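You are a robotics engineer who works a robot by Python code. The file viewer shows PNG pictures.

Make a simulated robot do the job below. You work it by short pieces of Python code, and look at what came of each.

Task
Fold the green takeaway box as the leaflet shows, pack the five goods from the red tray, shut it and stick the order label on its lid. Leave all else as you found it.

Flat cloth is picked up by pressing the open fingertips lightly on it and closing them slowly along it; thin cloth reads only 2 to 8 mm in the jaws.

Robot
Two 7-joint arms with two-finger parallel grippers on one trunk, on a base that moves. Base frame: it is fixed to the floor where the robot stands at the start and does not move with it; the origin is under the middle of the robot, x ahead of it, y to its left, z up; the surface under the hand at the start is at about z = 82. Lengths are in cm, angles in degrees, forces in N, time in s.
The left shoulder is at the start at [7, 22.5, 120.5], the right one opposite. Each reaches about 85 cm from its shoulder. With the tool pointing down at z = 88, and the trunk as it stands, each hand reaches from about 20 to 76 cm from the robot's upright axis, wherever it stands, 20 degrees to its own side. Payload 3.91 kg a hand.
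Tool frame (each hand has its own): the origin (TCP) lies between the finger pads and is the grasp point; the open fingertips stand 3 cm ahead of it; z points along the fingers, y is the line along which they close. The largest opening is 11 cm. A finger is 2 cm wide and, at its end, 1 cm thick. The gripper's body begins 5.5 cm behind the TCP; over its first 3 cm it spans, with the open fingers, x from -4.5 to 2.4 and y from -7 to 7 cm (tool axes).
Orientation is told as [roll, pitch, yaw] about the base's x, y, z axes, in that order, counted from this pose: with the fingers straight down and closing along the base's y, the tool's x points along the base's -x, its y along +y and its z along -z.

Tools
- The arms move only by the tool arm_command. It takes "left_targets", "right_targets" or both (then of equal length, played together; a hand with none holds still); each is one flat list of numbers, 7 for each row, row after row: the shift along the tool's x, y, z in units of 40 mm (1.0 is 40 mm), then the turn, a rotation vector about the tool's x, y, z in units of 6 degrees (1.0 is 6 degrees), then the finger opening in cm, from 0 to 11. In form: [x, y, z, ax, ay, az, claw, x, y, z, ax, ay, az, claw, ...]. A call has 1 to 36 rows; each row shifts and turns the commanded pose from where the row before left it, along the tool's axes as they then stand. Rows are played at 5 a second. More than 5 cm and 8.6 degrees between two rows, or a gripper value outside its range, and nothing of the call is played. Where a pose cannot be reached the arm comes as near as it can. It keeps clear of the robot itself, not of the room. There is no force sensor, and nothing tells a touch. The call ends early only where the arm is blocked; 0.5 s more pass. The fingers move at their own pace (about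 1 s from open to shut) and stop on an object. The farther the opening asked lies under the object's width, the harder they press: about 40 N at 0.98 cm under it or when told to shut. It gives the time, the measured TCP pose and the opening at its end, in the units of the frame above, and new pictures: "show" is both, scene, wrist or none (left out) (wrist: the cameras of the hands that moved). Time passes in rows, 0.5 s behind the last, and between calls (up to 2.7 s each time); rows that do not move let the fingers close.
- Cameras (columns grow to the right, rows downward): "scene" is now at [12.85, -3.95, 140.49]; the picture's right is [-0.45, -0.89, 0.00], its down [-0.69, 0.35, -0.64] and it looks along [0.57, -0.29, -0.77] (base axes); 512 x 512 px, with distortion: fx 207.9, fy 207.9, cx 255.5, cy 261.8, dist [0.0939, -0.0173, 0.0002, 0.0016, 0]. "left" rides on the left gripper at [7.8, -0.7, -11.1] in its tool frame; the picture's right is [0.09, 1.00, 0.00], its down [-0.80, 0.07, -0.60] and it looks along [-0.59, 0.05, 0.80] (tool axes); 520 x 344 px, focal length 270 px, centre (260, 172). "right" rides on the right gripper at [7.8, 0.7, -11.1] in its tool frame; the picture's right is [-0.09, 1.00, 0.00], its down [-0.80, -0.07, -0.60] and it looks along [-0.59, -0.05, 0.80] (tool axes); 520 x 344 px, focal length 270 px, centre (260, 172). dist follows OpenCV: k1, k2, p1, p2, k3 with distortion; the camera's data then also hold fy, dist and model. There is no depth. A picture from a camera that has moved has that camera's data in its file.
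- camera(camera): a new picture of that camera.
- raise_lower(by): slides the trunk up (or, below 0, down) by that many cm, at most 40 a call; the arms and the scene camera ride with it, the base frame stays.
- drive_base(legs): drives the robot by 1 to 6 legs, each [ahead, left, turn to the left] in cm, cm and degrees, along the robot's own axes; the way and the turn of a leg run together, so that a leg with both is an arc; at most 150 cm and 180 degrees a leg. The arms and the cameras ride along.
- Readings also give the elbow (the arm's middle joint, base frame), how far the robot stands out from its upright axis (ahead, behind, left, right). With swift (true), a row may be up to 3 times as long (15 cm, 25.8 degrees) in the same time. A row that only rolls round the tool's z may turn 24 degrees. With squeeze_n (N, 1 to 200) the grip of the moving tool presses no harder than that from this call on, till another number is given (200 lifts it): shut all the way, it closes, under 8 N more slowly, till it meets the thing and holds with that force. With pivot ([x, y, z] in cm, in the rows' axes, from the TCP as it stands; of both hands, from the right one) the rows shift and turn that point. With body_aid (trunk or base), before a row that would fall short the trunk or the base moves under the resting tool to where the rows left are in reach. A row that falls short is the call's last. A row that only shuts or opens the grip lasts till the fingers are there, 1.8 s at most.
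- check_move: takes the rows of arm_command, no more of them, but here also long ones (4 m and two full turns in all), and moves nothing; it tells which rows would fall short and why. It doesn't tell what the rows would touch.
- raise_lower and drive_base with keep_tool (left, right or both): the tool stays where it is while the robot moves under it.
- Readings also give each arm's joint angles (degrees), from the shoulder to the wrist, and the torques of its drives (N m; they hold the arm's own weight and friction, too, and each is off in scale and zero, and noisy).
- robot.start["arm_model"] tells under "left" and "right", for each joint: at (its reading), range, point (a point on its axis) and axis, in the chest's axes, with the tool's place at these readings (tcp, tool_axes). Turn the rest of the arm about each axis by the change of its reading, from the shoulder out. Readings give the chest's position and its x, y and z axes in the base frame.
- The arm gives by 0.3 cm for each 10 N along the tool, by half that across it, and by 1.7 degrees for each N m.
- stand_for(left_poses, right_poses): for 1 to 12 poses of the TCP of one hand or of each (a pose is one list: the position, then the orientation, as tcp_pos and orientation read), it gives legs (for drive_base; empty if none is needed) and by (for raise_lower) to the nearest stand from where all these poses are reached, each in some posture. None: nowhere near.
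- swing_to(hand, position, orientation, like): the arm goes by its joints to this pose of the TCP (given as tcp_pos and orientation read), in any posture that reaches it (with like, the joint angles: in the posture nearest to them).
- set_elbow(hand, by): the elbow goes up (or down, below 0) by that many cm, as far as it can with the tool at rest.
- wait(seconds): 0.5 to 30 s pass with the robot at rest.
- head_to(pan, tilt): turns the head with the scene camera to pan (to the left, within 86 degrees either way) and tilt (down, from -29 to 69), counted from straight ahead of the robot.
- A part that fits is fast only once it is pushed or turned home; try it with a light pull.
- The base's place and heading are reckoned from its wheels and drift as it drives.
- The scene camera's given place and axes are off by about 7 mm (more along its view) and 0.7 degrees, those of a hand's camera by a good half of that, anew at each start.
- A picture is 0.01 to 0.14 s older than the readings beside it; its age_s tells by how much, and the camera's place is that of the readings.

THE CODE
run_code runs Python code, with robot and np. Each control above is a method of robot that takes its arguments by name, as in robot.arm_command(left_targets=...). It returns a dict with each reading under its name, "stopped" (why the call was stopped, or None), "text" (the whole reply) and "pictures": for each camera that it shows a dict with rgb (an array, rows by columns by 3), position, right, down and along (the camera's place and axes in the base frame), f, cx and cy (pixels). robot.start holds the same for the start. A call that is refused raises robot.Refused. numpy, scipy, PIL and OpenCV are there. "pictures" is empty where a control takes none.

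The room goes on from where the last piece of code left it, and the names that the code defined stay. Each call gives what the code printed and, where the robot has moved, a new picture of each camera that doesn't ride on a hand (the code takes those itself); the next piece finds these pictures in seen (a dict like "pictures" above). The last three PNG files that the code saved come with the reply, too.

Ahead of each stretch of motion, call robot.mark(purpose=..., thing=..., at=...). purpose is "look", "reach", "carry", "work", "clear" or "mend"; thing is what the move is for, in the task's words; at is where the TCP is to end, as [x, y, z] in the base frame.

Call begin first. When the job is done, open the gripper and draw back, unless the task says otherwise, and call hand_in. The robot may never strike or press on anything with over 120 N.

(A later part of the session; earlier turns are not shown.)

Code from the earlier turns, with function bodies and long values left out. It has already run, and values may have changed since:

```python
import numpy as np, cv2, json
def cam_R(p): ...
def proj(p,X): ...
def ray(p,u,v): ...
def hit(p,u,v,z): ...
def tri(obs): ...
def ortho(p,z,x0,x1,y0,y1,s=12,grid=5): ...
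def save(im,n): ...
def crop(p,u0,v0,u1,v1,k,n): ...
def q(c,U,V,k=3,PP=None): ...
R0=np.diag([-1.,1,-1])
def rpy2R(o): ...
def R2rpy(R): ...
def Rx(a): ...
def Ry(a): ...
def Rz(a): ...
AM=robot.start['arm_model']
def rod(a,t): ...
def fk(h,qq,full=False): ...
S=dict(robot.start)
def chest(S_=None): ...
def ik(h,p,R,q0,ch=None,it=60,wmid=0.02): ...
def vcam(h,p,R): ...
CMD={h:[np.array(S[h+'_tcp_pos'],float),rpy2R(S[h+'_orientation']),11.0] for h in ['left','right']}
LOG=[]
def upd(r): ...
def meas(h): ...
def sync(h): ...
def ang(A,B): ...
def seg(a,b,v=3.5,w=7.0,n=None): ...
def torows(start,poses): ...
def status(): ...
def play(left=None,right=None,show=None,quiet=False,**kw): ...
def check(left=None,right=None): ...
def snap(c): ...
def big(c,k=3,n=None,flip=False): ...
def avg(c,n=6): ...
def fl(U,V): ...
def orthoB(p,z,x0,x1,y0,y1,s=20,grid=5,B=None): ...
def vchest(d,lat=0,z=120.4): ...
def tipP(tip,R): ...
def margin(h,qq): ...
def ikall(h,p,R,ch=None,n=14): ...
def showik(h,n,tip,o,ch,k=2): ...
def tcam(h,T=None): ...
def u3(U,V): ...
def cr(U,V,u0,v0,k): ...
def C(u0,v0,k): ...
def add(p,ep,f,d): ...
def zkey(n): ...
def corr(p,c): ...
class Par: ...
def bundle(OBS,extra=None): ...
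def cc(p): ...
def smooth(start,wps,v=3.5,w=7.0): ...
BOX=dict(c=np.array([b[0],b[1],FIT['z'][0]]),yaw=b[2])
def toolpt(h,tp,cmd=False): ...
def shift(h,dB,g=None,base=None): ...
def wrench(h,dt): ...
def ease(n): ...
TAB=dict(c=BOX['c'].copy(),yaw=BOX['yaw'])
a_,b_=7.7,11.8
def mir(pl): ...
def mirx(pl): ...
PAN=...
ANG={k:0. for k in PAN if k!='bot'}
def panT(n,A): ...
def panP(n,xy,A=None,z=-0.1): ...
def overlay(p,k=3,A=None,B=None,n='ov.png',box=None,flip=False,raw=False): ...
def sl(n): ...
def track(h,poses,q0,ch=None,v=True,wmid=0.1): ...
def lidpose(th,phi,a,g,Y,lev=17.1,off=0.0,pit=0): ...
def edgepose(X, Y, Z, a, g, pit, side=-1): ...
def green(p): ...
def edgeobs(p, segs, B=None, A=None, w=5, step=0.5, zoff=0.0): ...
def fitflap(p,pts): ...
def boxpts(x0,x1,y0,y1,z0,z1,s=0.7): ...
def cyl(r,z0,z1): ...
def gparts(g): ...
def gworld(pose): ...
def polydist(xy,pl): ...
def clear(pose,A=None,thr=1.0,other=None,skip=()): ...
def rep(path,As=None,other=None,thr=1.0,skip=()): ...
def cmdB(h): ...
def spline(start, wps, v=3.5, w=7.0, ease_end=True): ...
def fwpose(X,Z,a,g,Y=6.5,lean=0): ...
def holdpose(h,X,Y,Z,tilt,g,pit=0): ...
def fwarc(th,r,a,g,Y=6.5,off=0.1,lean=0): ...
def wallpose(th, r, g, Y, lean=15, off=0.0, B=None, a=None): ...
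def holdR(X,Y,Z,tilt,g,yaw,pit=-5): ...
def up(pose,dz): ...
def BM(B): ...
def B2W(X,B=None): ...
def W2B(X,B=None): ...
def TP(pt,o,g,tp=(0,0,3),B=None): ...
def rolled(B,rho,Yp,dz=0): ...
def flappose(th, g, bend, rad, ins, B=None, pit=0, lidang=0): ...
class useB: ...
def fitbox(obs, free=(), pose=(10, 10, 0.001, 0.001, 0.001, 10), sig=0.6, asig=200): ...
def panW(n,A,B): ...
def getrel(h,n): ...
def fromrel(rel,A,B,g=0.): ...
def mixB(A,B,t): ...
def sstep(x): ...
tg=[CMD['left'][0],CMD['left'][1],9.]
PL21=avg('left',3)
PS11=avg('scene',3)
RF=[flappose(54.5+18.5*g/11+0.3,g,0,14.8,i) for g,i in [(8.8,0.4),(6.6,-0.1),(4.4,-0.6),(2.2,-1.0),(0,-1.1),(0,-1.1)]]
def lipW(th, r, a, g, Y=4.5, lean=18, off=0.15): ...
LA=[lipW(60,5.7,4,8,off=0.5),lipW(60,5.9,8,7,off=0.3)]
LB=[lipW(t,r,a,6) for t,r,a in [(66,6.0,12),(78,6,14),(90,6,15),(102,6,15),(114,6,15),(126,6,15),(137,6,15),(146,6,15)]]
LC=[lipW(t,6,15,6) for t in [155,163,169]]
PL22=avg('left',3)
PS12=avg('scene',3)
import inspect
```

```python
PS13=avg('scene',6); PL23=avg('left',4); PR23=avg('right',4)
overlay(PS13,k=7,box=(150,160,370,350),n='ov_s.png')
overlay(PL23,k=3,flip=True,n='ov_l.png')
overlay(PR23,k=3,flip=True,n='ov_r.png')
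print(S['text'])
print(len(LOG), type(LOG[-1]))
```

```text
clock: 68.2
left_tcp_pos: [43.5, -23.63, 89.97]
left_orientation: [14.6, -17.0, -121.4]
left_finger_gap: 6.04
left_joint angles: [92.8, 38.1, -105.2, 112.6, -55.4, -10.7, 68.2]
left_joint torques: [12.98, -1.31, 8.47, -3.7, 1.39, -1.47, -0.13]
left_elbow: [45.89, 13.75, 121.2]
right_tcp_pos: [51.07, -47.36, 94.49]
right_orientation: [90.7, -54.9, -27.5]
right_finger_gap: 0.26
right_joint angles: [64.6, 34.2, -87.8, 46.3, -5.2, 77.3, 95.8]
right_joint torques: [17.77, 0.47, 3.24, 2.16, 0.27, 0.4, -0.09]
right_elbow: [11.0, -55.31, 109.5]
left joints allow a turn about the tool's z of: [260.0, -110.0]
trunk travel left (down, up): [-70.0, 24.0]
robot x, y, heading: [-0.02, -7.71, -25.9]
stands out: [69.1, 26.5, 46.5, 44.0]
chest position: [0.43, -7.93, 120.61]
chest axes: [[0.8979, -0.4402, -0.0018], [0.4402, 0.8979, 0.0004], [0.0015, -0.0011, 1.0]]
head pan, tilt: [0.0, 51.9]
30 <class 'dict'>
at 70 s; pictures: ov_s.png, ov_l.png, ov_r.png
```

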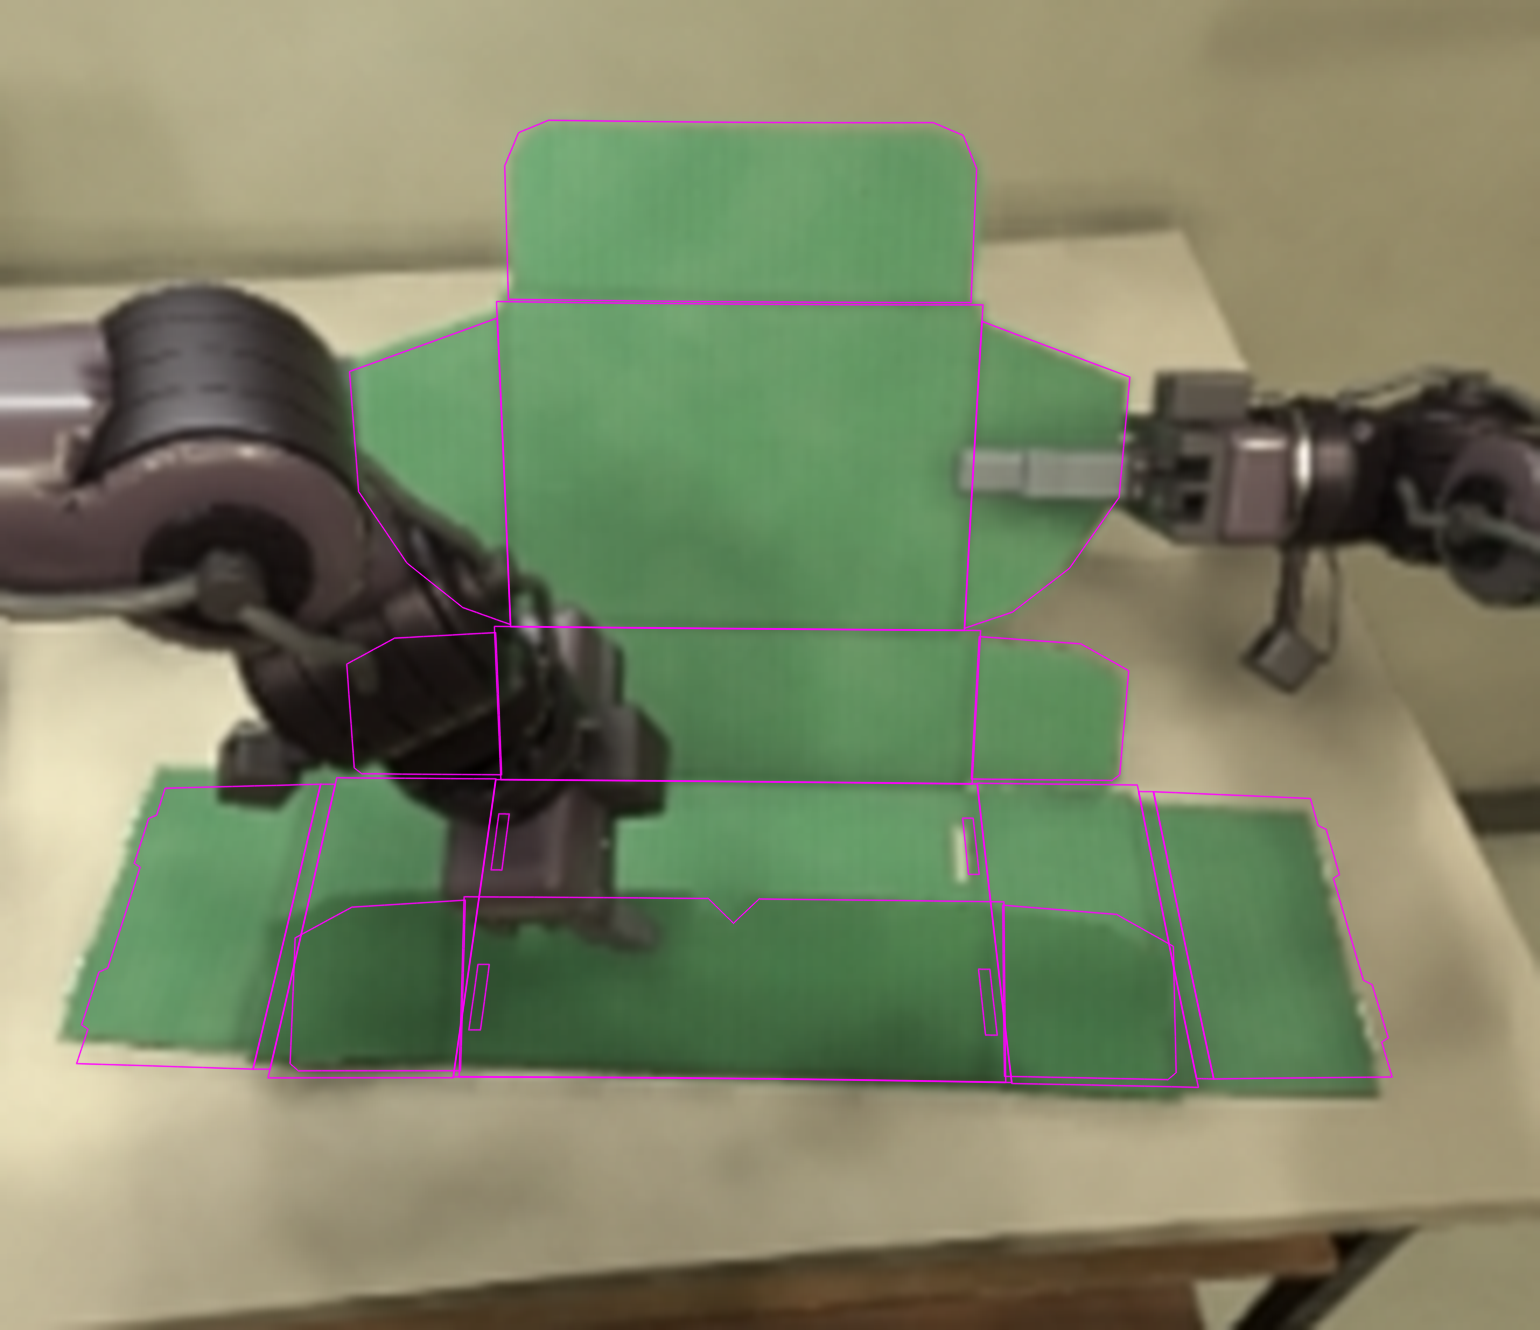

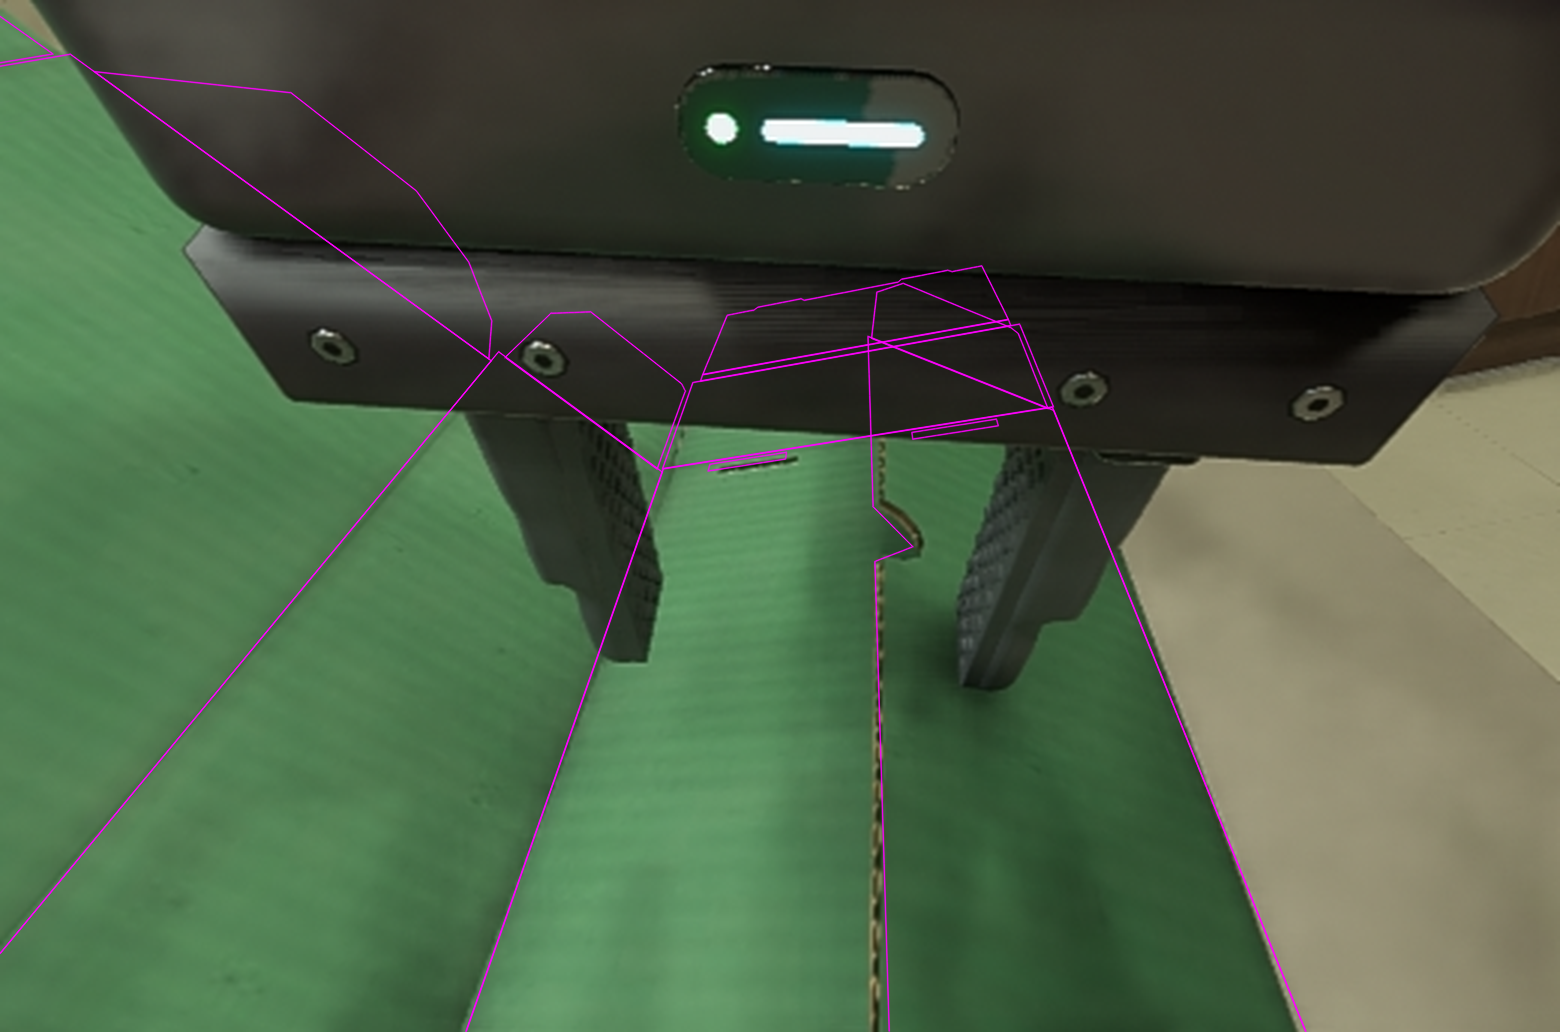

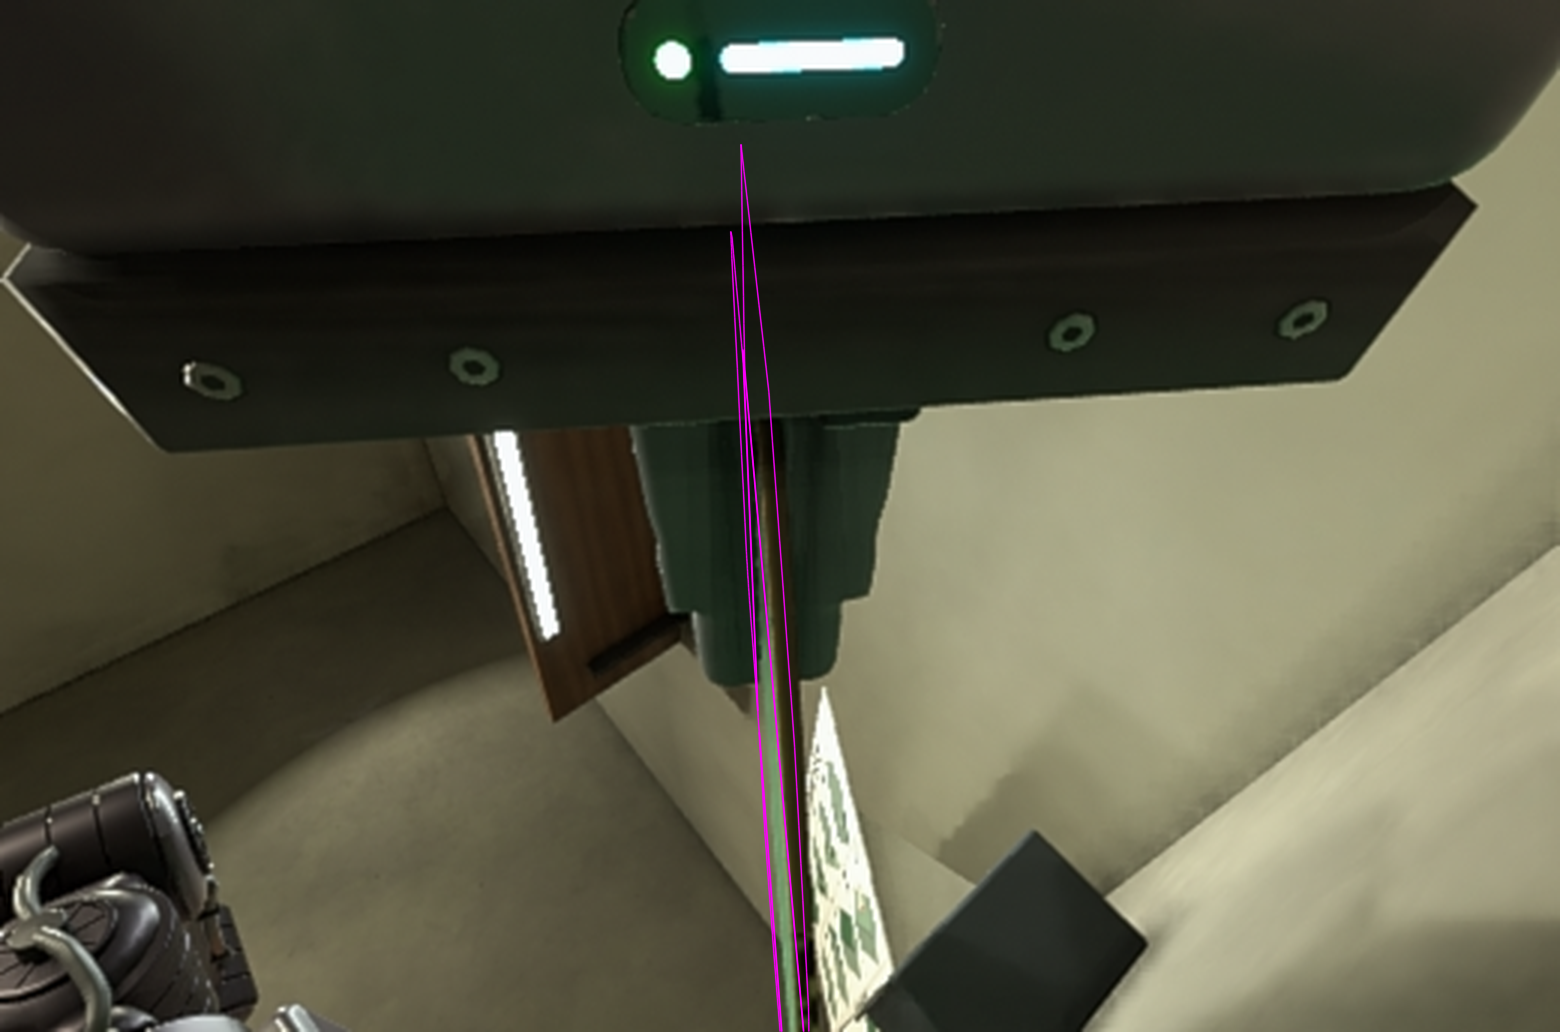

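```python
np.set_printoptions(precision=2,suppress=True)
def inB(pose,B=None):
    B=B or BOX
    M=BM(B)
    return W2B(pose[0],B), (M.T@pose[1] if np.shape(M)==(3,3) else None)
print(np.shape(BM(BOX)))
for h in ['left','right']:
    p,R=inB(CMD[h]); print(h,p,'\n',R, CMD[h][2])
print(panT('fw',ANG))
print(sl('so FL'))
c=C(150,160,7)
print(c(0,0), fl(0,0))
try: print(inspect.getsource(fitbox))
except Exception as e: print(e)
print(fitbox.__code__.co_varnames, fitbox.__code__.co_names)
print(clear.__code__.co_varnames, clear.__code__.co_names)
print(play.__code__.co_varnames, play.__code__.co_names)
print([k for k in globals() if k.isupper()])
```

```text
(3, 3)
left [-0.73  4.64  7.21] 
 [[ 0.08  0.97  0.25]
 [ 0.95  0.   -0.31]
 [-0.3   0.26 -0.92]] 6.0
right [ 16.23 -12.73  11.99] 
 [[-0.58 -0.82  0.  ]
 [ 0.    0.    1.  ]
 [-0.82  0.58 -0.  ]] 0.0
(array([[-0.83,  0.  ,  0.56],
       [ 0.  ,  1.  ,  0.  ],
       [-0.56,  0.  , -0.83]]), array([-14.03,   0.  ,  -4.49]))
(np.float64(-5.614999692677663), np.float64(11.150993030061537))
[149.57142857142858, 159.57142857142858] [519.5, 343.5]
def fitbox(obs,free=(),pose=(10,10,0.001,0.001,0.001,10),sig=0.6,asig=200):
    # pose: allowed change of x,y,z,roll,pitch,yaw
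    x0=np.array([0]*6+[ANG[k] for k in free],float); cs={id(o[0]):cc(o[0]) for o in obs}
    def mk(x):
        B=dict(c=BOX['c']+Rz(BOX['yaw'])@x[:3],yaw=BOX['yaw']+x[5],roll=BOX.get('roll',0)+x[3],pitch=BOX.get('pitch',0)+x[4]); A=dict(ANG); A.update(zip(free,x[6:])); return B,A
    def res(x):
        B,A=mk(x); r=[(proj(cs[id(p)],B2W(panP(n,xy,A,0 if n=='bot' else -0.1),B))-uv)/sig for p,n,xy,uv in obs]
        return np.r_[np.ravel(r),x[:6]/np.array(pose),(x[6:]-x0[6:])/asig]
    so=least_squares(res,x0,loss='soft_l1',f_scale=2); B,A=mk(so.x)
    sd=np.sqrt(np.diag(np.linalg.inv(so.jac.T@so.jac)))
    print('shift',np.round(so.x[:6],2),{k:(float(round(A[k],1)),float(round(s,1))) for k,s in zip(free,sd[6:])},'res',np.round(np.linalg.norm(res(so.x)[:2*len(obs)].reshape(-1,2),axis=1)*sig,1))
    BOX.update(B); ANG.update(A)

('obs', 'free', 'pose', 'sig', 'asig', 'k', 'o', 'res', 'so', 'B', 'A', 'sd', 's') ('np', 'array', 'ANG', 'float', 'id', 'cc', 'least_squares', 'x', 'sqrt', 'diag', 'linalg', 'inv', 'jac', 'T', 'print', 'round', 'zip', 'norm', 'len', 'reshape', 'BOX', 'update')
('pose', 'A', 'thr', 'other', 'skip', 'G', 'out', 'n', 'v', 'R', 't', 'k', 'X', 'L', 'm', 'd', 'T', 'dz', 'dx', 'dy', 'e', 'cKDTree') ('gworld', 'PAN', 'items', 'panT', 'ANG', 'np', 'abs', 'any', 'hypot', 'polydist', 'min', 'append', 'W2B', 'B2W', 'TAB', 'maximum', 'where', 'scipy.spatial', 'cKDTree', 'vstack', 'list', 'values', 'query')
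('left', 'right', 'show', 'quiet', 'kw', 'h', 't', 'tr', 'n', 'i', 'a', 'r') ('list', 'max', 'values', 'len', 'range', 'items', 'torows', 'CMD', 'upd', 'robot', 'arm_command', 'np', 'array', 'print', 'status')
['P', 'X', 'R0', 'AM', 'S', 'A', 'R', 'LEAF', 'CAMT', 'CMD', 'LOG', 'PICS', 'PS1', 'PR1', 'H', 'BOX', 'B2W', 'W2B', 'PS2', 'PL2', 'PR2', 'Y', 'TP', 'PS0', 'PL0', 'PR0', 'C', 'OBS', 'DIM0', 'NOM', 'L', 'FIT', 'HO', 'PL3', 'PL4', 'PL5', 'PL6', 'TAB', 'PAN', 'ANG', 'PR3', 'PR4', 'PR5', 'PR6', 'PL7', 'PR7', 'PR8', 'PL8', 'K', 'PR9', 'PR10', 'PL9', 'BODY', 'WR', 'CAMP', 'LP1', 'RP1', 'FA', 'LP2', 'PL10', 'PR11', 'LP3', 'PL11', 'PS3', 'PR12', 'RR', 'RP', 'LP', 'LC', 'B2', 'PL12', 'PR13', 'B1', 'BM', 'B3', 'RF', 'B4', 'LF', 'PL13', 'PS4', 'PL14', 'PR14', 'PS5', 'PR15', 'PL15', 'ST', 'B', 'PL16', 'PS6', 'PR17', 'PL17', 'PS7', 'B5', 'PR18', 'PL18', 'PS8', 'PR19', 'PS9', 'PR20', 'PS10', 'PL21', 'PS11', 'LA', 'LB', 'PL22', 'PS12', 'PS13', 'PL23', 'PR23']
at 70 s; pictures: none, as the robot has not moved
```

```python
c=C(150,160,7)
obs=[(PS13,'iL',(-7.06,27.6),c(60,1038)),(PS13,'iL',(7.06,27.6),c(160,767)),(PS13,'iR',(7.06,-27.6),c(1311,812)),(PS13,'iR',(-7.06,-27.6),c(1380,1096)),
(PS13,'bot',(5.61,-11.15),c(958,826)),(PS13,'bot',(2.46,-11.15),c(962,880)),
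(PL23,'bot',(5.61,-11.15),fl(719,472)),(PL23,'bot',(2.46,-11.15),fl(797,459)),
(PL23,'fw',(-15.24,1.09),fl(879,561)),(PL23,'fw',(-15.24,-1.09),fl(881,502))]
B_old=dict(BOX)
fitbox(obs,free=['fw'])
print(BOX)
overlay(PS13,k=7,box=(150,160,370,350),n='ov_s.png')
overlay(PL23,k=3,flip=True,n='ov_l.png')
print(AM['left'])
```

```text
shift [ 0.09  0.51  0.    0.    0.   -2.3 ] {'fw': (141.7, 0.6)} res [0.9 1.  0.5 0.5 0.6 0.4 1.  1.  0.6 0.7]
{'yaw': np.float64(-28.80658942140684), 'roll': np.float64(9.494108477716228e-06), 'c': array([ 42.57, -28.07,  82.25]), 'pitch': np.float64(1.2563753036975454e-06)}
{'at': [115.99, 6.25, -105.71, 77.13, -83.69, 27.81, 158.86], 'range': [[-66.0, 170.0], [-23.0, 147.0], [-147.0, 147.0], [2.0, 144.0], [-84.0, 84.0], [-115.0, 115.0], [-172.0, 172.0]], 'point': [[6.55, 15.69, 0.02], [6.55, 22.69, 0.01], [14.58, 23.68, 3.96], [33.73, 24.07, 12.78], [46.97, -1.19, 11.09], [50.28, 0.06, 4.47], [50.32, 0.04, -1.03]], 'axis': [[0.0, -1.0, 0.0016], [-0.4416, 0.0014, 0.8972], [-0.8919, -0.1096, -0.4388], [0.3986, 0.2678, -0.8771], [-0.8219, -0.32, -0.4712], [-0.3606, 0.9327, -0.0045], [-0.0066, 0.0022, 1.0]], 'slides': [False, False, False, False, False, False, False], 'tcp': [50.4, 0.01, -14.53], 'tool_axes': [[-1.0, 0.0001, -0.0066], [0.0001, 1.0, -0.0022], [0.0066, -0.0022, -1.0]]}
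at 70 s; pictures: ov_s.png, ov_l.png
```

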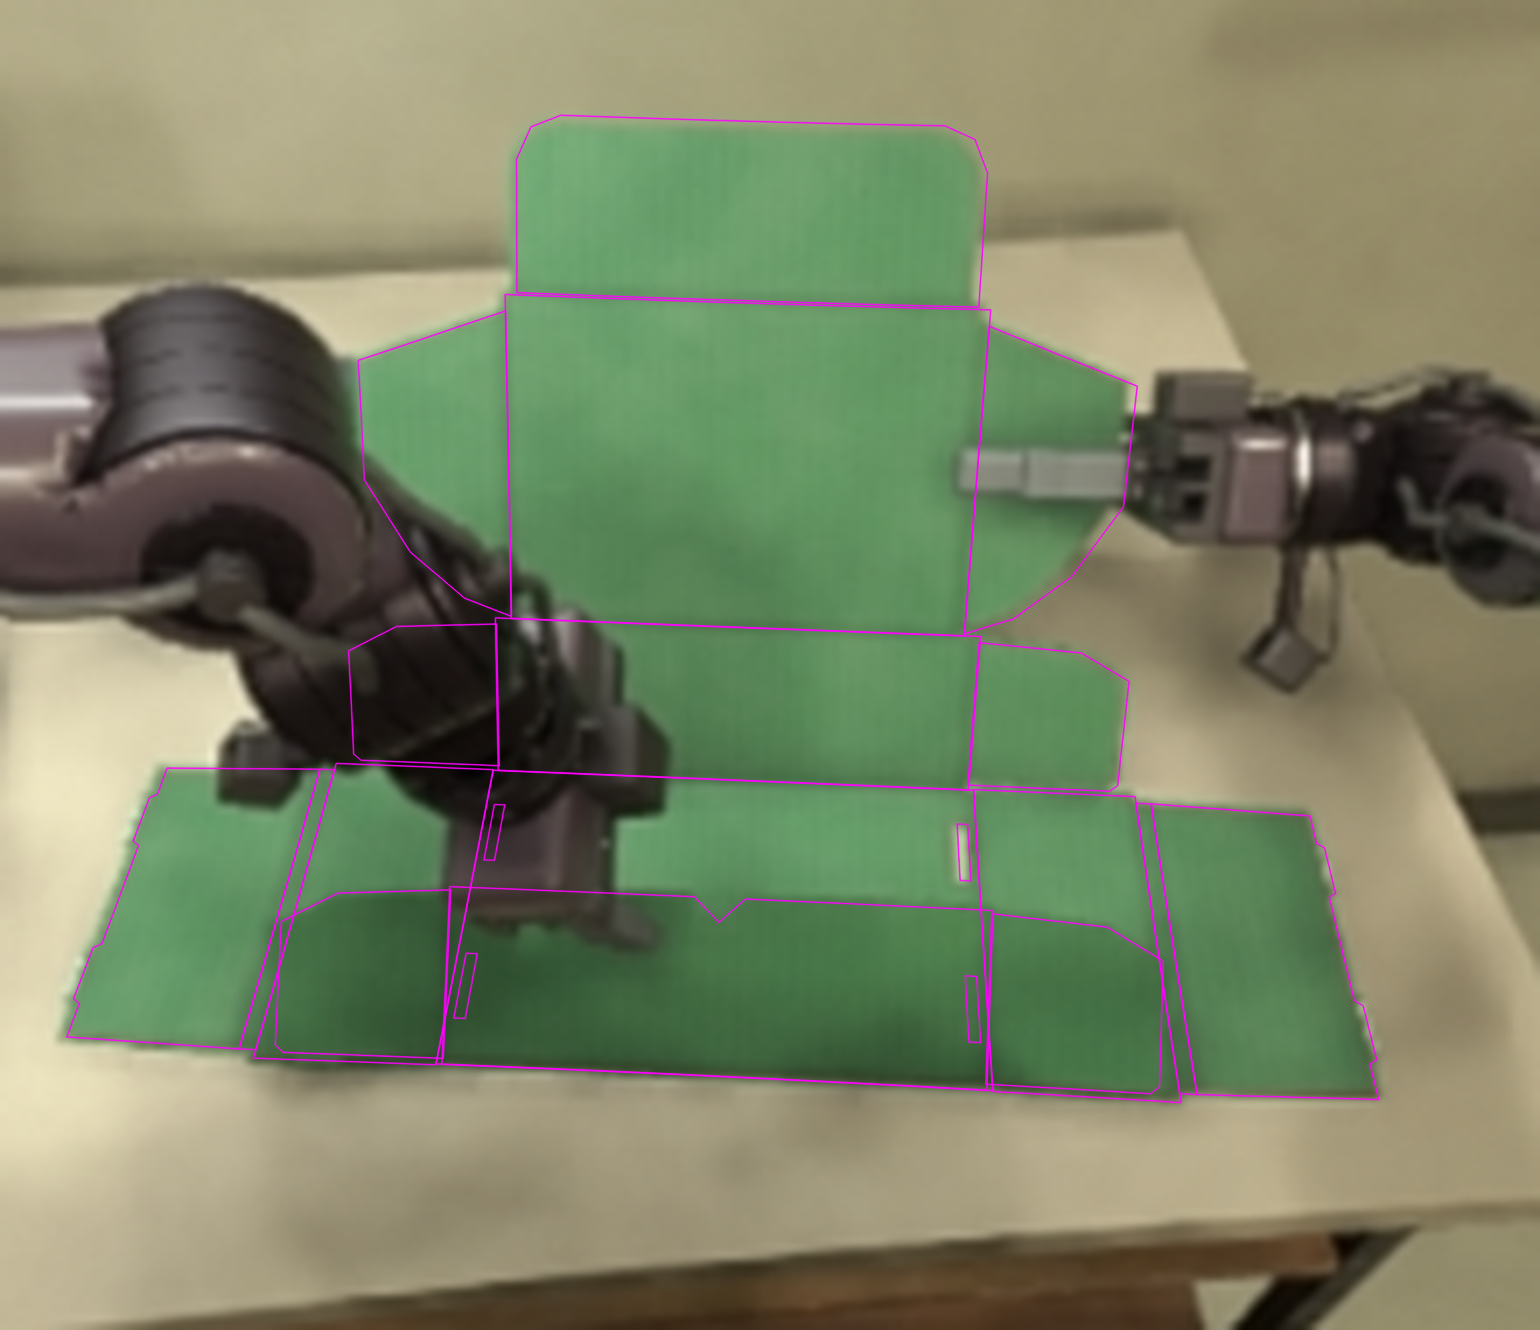

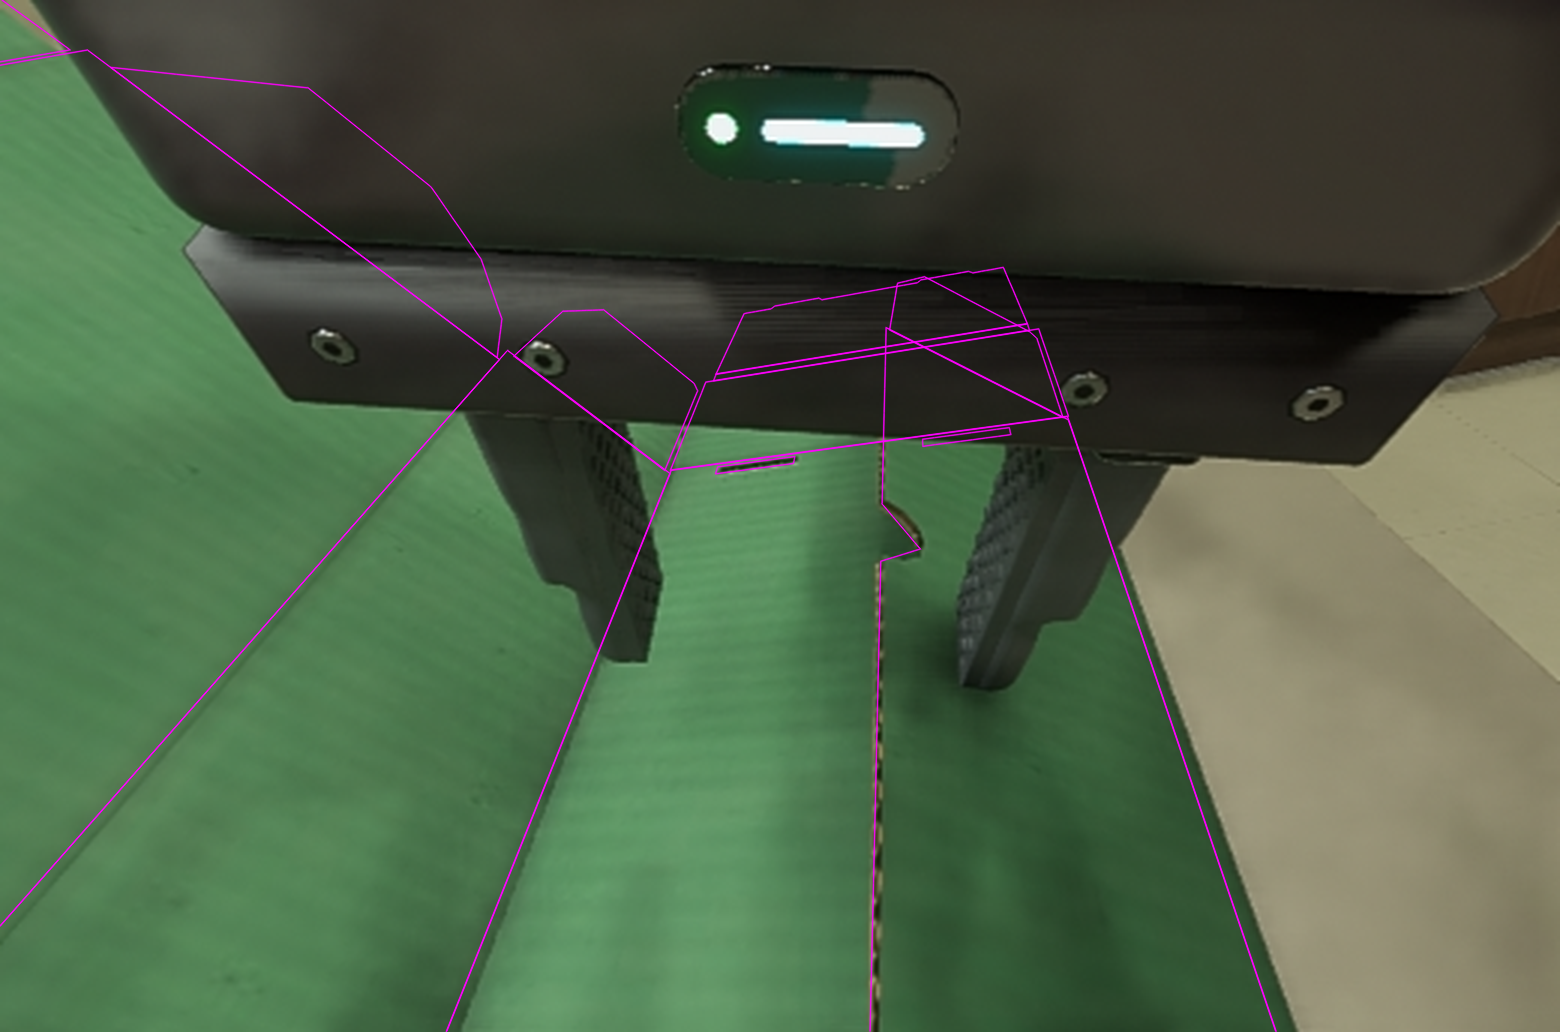

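```python
def ori(a,lean,yaw=-90): return Ry(-a)@Rx(-lean)@Rz(yaw)@R0
wps=[lipW(122,6,17,6,Y=5.3),lipW(97,6.3,20,6,Y=7.5,lean=16),lipW(72,6.7,20,5,Y=10.5,lean=14),TP([-11.6,15.5,9.6],ori(20,12),1.5,(0,0,3.05))]
LP=spline(CMD['left'],wps,v=3.0)
for p in LP: print(W2B(p[0]+p[1]@[0,0,3.05]),round(p[2],1))
track('left',LP,S['left_joint angles'])
check(left=LP)
```

```text
[-1.15  4.17  5.53] 6.0
[-2.67  5.75  6.65] 6.0
[-4.36  7.49  7.22] 6.0
[-6.26  9.22  7.13] 5.6
[-8.02 10.99  7.11] 4.8
[-9.59 12.8   7.73] 3.7
[-11.02  14.65   8.94] 2.2
[-11.6  15.5   9.6] 1.5
0 [ 86  42 -97 115 -60 -15  64] 0.0 0.0 m 24
1 [ 86  46 -96 121 -61 -17  64] 0.0 0.0 m 23
2 [ 87  50 -96 126 -62 -20  65] 0.0 0.0 m 18
3 [ 87  54 -96 131 -63 -21  65] 0.0 0.0 m 13
4 [ 86  59 -96 135 -64 -22  65] 0.0 0.0 m 9
5 [ 87  64 -95 138 -66 -21  65] 0.0 0.0 m 6
6 [ 88  69 -94 142 -68 -19  65] 0.0 0.0 m 2
7 [ 86  71 -90 144 -70 -17  64] 0.0 0.0 m 0
every row is in reach
at 70 s; pictures: scene
```

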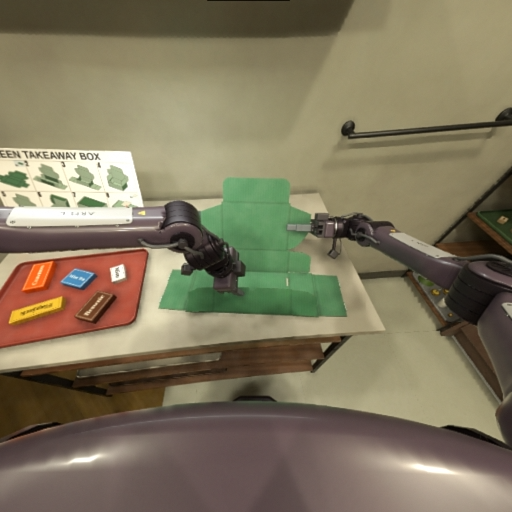

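```python
def wallfr(name,th):
    # returns origin (ear hinge foot at Y=0), u (up the wall), n (inward) in box axes
    t=np.radians(th); s=-1 if name=='fw' else 1
    return np.array([s*a_,0,-0.1]),np.array([s*np.cos(t),0,np.sin(t)]),np.array([-s*np.sin(t),0,np.cos(t)])
def earsweepF(al,side=1,th=70,d=5.0,h=3.8,a=None,lean=12,nn=-0.7,yaw=-90):
    # far finger's corner on the front ear's outer face; near finger stays outside the wall
    o,u,n=wallfr('fw',th); a=90-th if a is None else a; r=np.radians(al)
    Yc=11.5+d*np.cos(r)+0.11*np.sin(r)+1.0
    nf=d*np.sin(r)-0.11*np.cos(r)-0.9*np.clip((100-al)/40,0,1)
    g=max(nf-nn,0); 
    return TP(o+h*u+(nf-g/2)*n+np.array([0,side*Yc,0]),ori(a,side*lean,yaw),g,(0,0,3.05))
for a in (20,12):
    wps=[lipW(122,6,16,6,Y=5.3),lipW(97,6.3,15,6,Y=7.5,lean=16),lipW(72,6.7,13,5,Y=10.5,lean=15),TP([-11.6,15.5,9.0],ori(12,15),1.5,(0,0,3.05))]
    LP=spline(CMD['left'],wps,v=3.0)
    SW=[earsweepF(x,a=a,lean=15) for x in (-10,0,25,50,75,100,125,145,165)]
    print(a); track('left',LP+SW,S['left_joint angles'])
```

```text
20
0 [ 86  42 -97 114 -60 -14  64] 0.0 0.0 m 24
1 [ 87  45 -96 119 -62 -14  64] 0.0 0.0 m 22
2 [ 88  49 -96 123 -64 -13  66] 0.0 0.0 m 20
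3 [ 88  53 -97 126 -65 -12  66] 0.0 0.0 m 18
4 [ 88  57 -97 130 -65 -12  65] 0.0 0.0 m 14
5 [ 89  62 -96 133 -66 -11  64] 0.0 0.0 m 11
6 [ 90  68 -95 137 -68  -8  62] 0.0 0.0 m 7
7 [ 90  71 -94 138 -69  -7  62] 0.0 0.0 m 6
8 [ 77  78 -99 136 -51 -23  43] 0.0 0.0 m 8
9 [ 75  77 -96 135 -52 -22  43] 0.0 0.0 m 9
10 [ 74  75 -93 134 -54 -21  44] 0.0 0.0 m 10
11 [ 73  71 -91 132 -56 -22  47] 0.0 0.0 m 12
12 [ 73  66 -89 131 -59 -23  51] 0.0 0.0 m 13
13 [ 73  61 -89 130 -61 -25  55] 0.0 0.0 m 14
14 [ 73  57 -89 130 -62 -27  59] 0.0 0.0 m 14
15 [ 73  54 -90 131 -63 -29  61] 0.0 0.0 m 13
16 [ 73  53 -90 131 -63 -30  63] 0.0 0.0 m 13
12
0 [ 86  42 -97 114 -60 -14  64] 0.0 0.0 m 24
1 [ 87  45 -96 119 -62 -14  64] 0.0 0.0 m 22
2 [ 88  49 -96 123 -64 -13  66] 0.0 0.0 m 20
3 [ 88  53 -97 126 -65 -12  66] 0.0 0.0 m 18
4 [ 88  57 -97 130 -65 -12  65] 0.0 0.0 m 14
5 [ 89  62 -96 133 -66 -11  64] 0.0 0.0 m 11
6 [ 90  68 -95 137 -68  -8  62] 0.0 0.0 m 7
7 [ 90  71 -94 138 -69  -7  62] 0.0 0.0 m 6
8 [ 80  72 -98 132 -59 -14  49] 0.0 0.0 m 12
9 [ 79  72 -96 130 -61 -13  49] 0.0 0.0 m 14
10 [ 79  70 -94 128 -62 -12  50] 0.0 0.0 m 16
11 [ 79  66 -92 127 -63 -12  52] 0.0 0.0 m 17
12 [ 79  62 -92 126 -64 -13  55] 0.0 0.0 m 18
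13 [ 80  57 -92 125 -65 -14  59] 0.0 0.0 m 19
14 [ 80  53 -93 125 -65 -16  63] 0.0 0.0 m 19
15 [ 80  51 -94 126 -65 -17  65] 0.0 0.0 m 18
16 [ 80  50 -95 127 -65 -18  67] 0.0 0.0 m 17
at 70 s; pictures: none, as the robot has not moved
```

```python
robot.mark(purpose='reach',thing='left front ear of the green takeaway box',at=[float(x) for x in LP[-1][0]])
play(left=LP)
PS14=avg('scene',6); PL24=avg('left',4)
ANG['fw']=70
overlay(PS14,k=7,box=(150,160,370,350),n='ov_s.png')
overlay(PL24,k=3,flip=True,n='ov_l.png')
```

```text
left [39.86 -7.94 94.  ] [  12.8  -14.8 -121.9] gap 1.47 err [ 0.14 -0.03 -0.13] 0.4 q [102.7, 71.2, -106.4, 139.8, -65.0, -5.4, 62.9]
right [ 51.32 -47.07  94.29] [ 90.3 -54.4 -26.8] gap 0.26 err [0.22 0.05 0.05] 0.4 q [65.0, 34.6, -87.9, 47.4, -5.6, 76.9, 96.0]
at 72 s; pictures: scene, ov_s.png, ov_l.png
```

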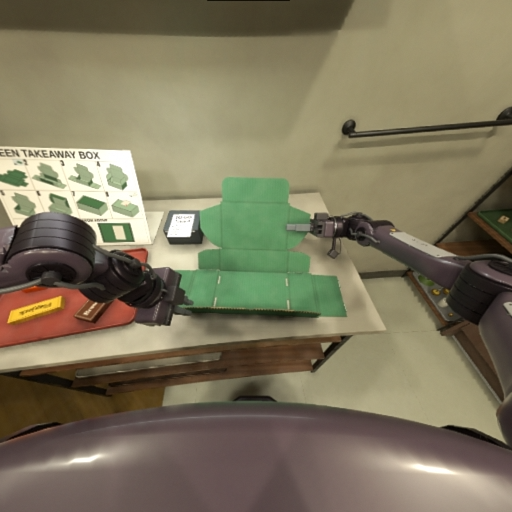

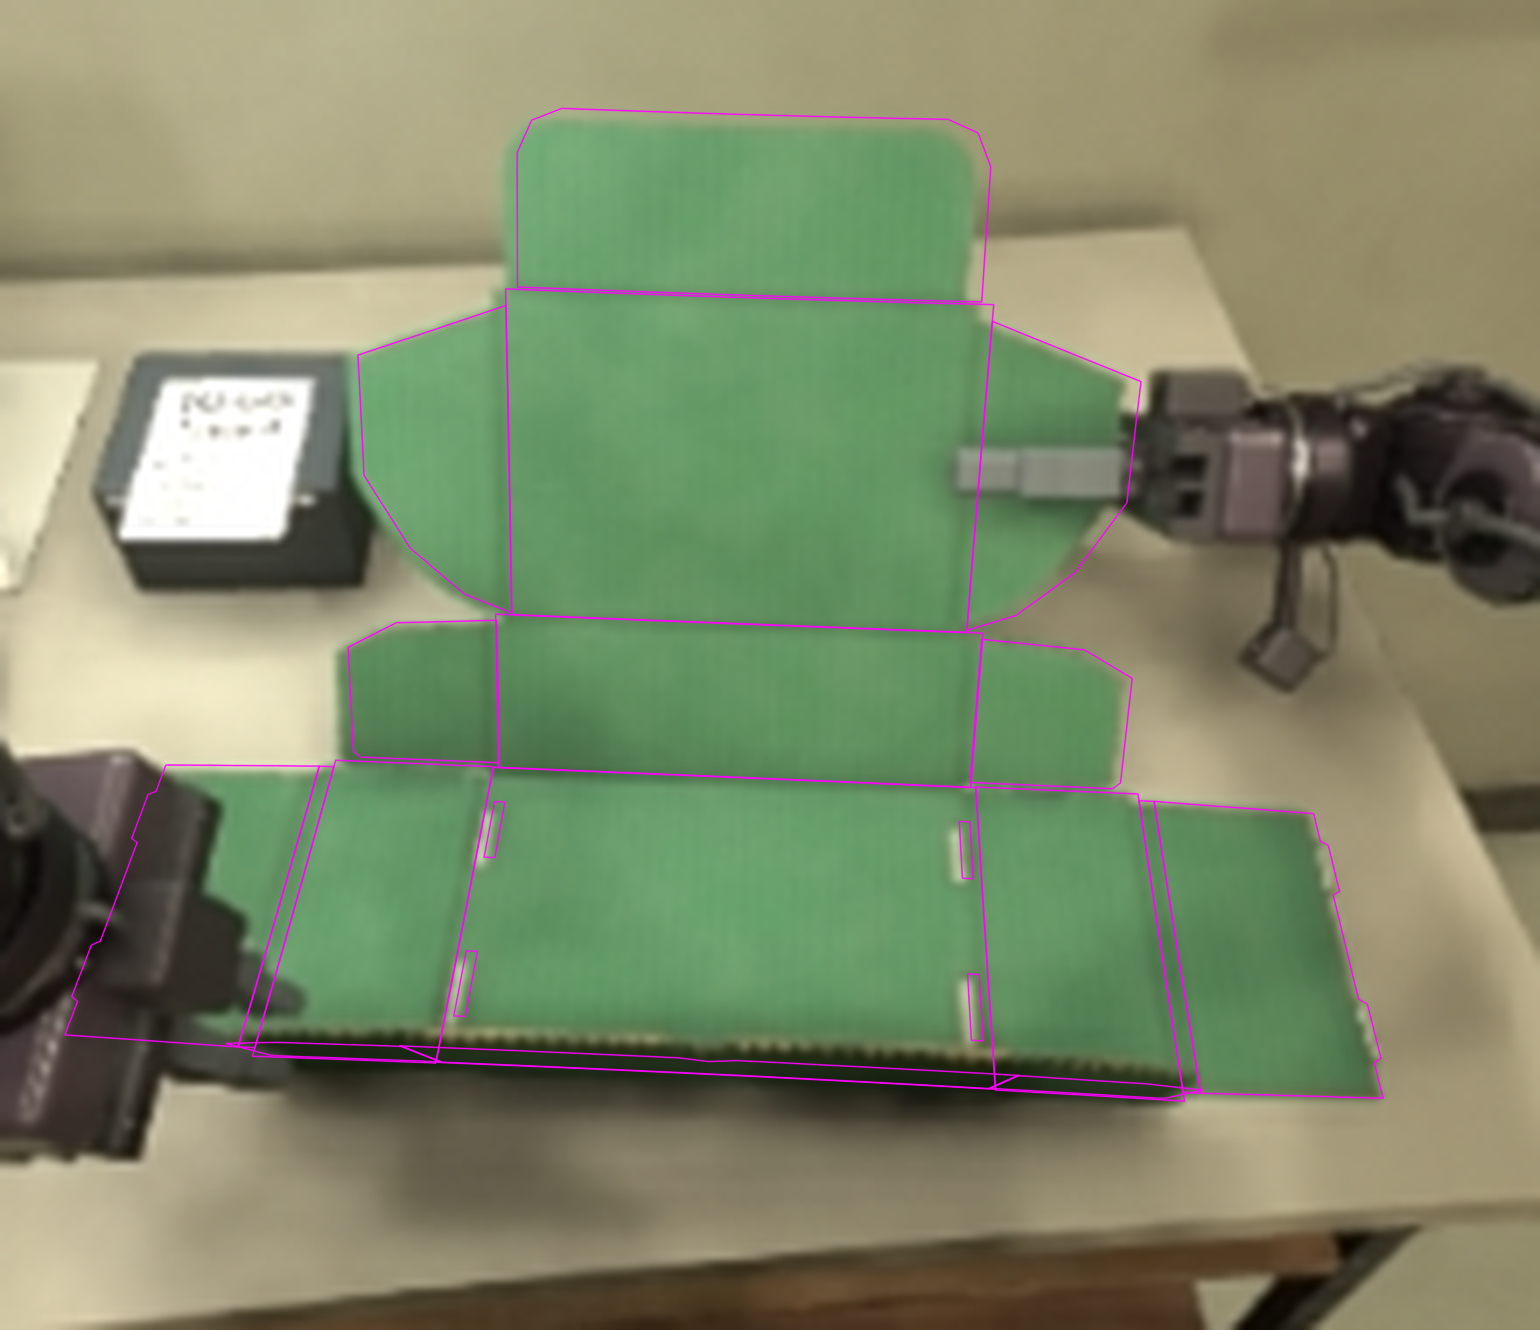

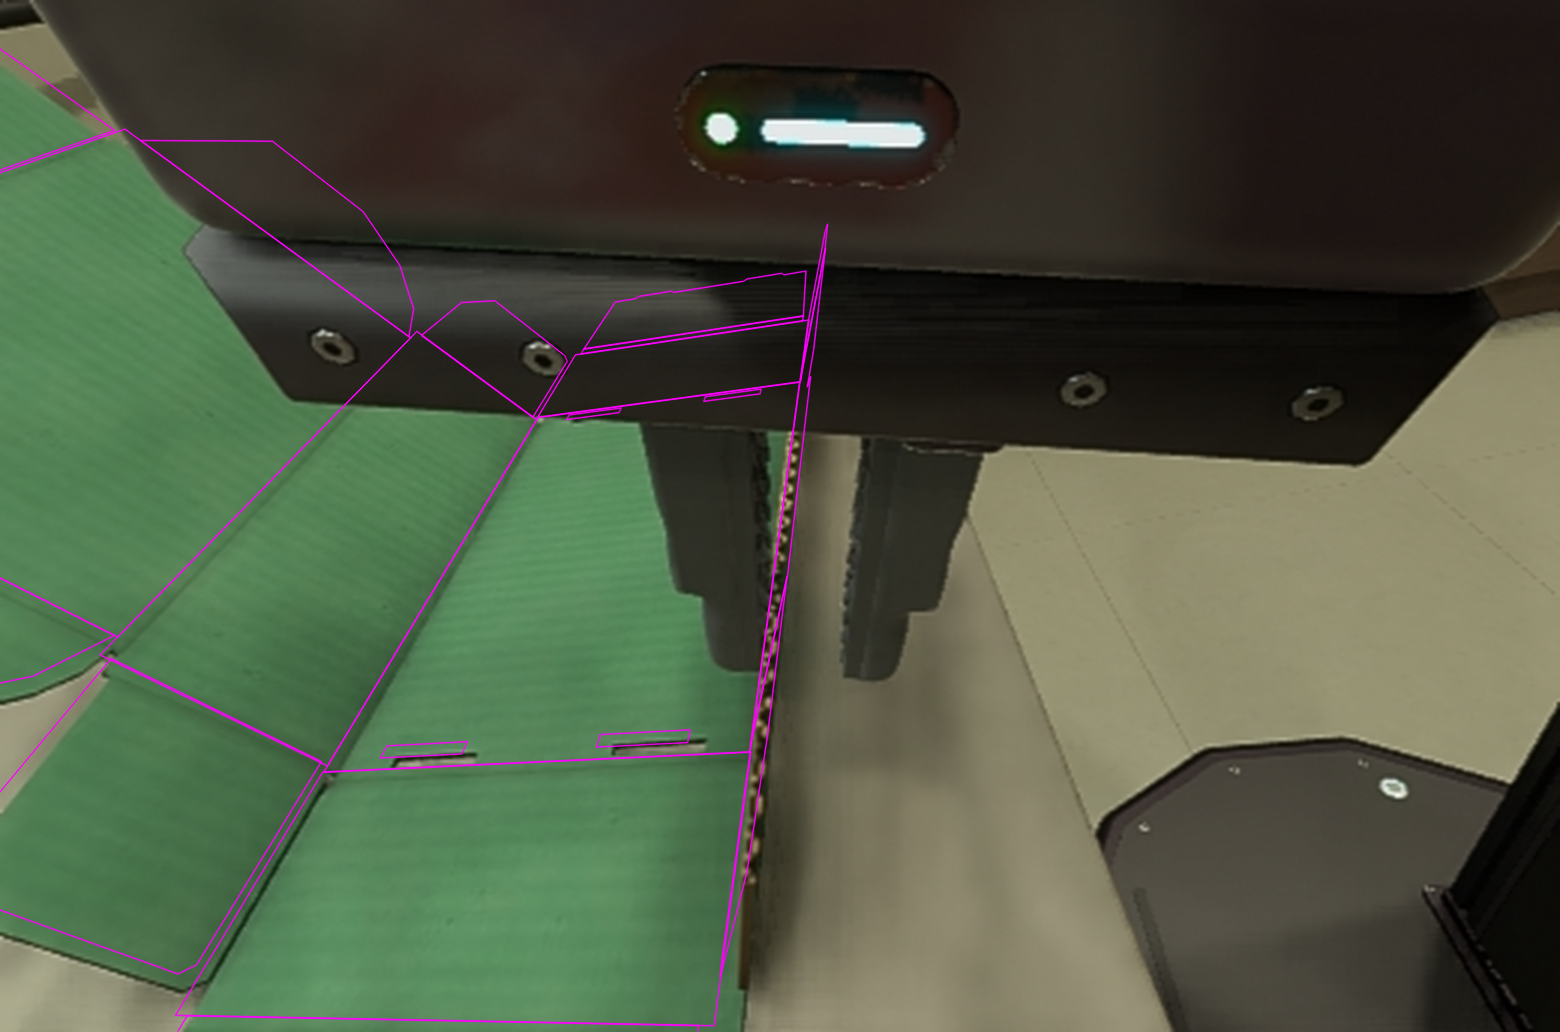

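```python
c=C(150,160,7)
obs=[(PS14,'iL',(7.06,27.6),c(160,770)),(PS14,'iR',(7.06,-27.6),c(1309,813)),(PS14,'iR',(-7.06,-27.6),c(1379,1098)),
(PS14,'bot',(5.61,-11.15),c(957,828)),(PS14,'bot',(2.46,-11.15),c(961,882)),(PS14,'bot',(-2.46,-11.15),c(967,980)),(PS14,'bot',(2.46,11.15),c(482,863)),(PS14,'bot',(-2.46,11.15),c(463,957)),
(PL24,'bot',(5.61,11.15),fl(396,763)),(PL24,'bot',(2.46,11.15),fl(476,759)),(PL24,'bot',(-2.46,11.15),fl(613,750)),(PL24,'bot',(-5.61,11.15),fl(705,745)),
(PL24,'eFL',(-14.78,16.3),fl(750,880)),(PS14,'fw',(-15.24,1.09),c(680,1040)),(PS14,'fw',(-15.24,-1.09),c(735,1043)),
(PL24,'eBL',(8.1,18.55),fl(195,987)),(PL24,'bw',(15.4,11.55),fl(103,657))]
fitbox(obs,free=['fw','bw'])
print(BOX)
overlay(PS14,k=7,box=(150,160,370,350),n='ov_s.png')
overlay(PL24,k=3,flip=True,n='ov_l.png')
```

```text
shift [-0.48  0.38 -0.   -0.   -0.    0.4 ] {'fw': (77.5, 0.4), 'bw': (57.4, 1.3)} res [ 1.4  0.9  1.   0.2  0.5  0.4  0.7  0.7  1.3  0.8  0.6  0.5 45.4  1.4
  1.   0.6  1.7]
{'yaw': np.float64(-28.405064062031784), 'roll': np.float64(-8.929202715123529e-06), 'c': array([ 42.33, -27.5 ,  82.25]), 'pitch': np.float64(-6.452739799040724e-06)}
at 72 s; pictures: ov_s.png, ov_l.png
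```

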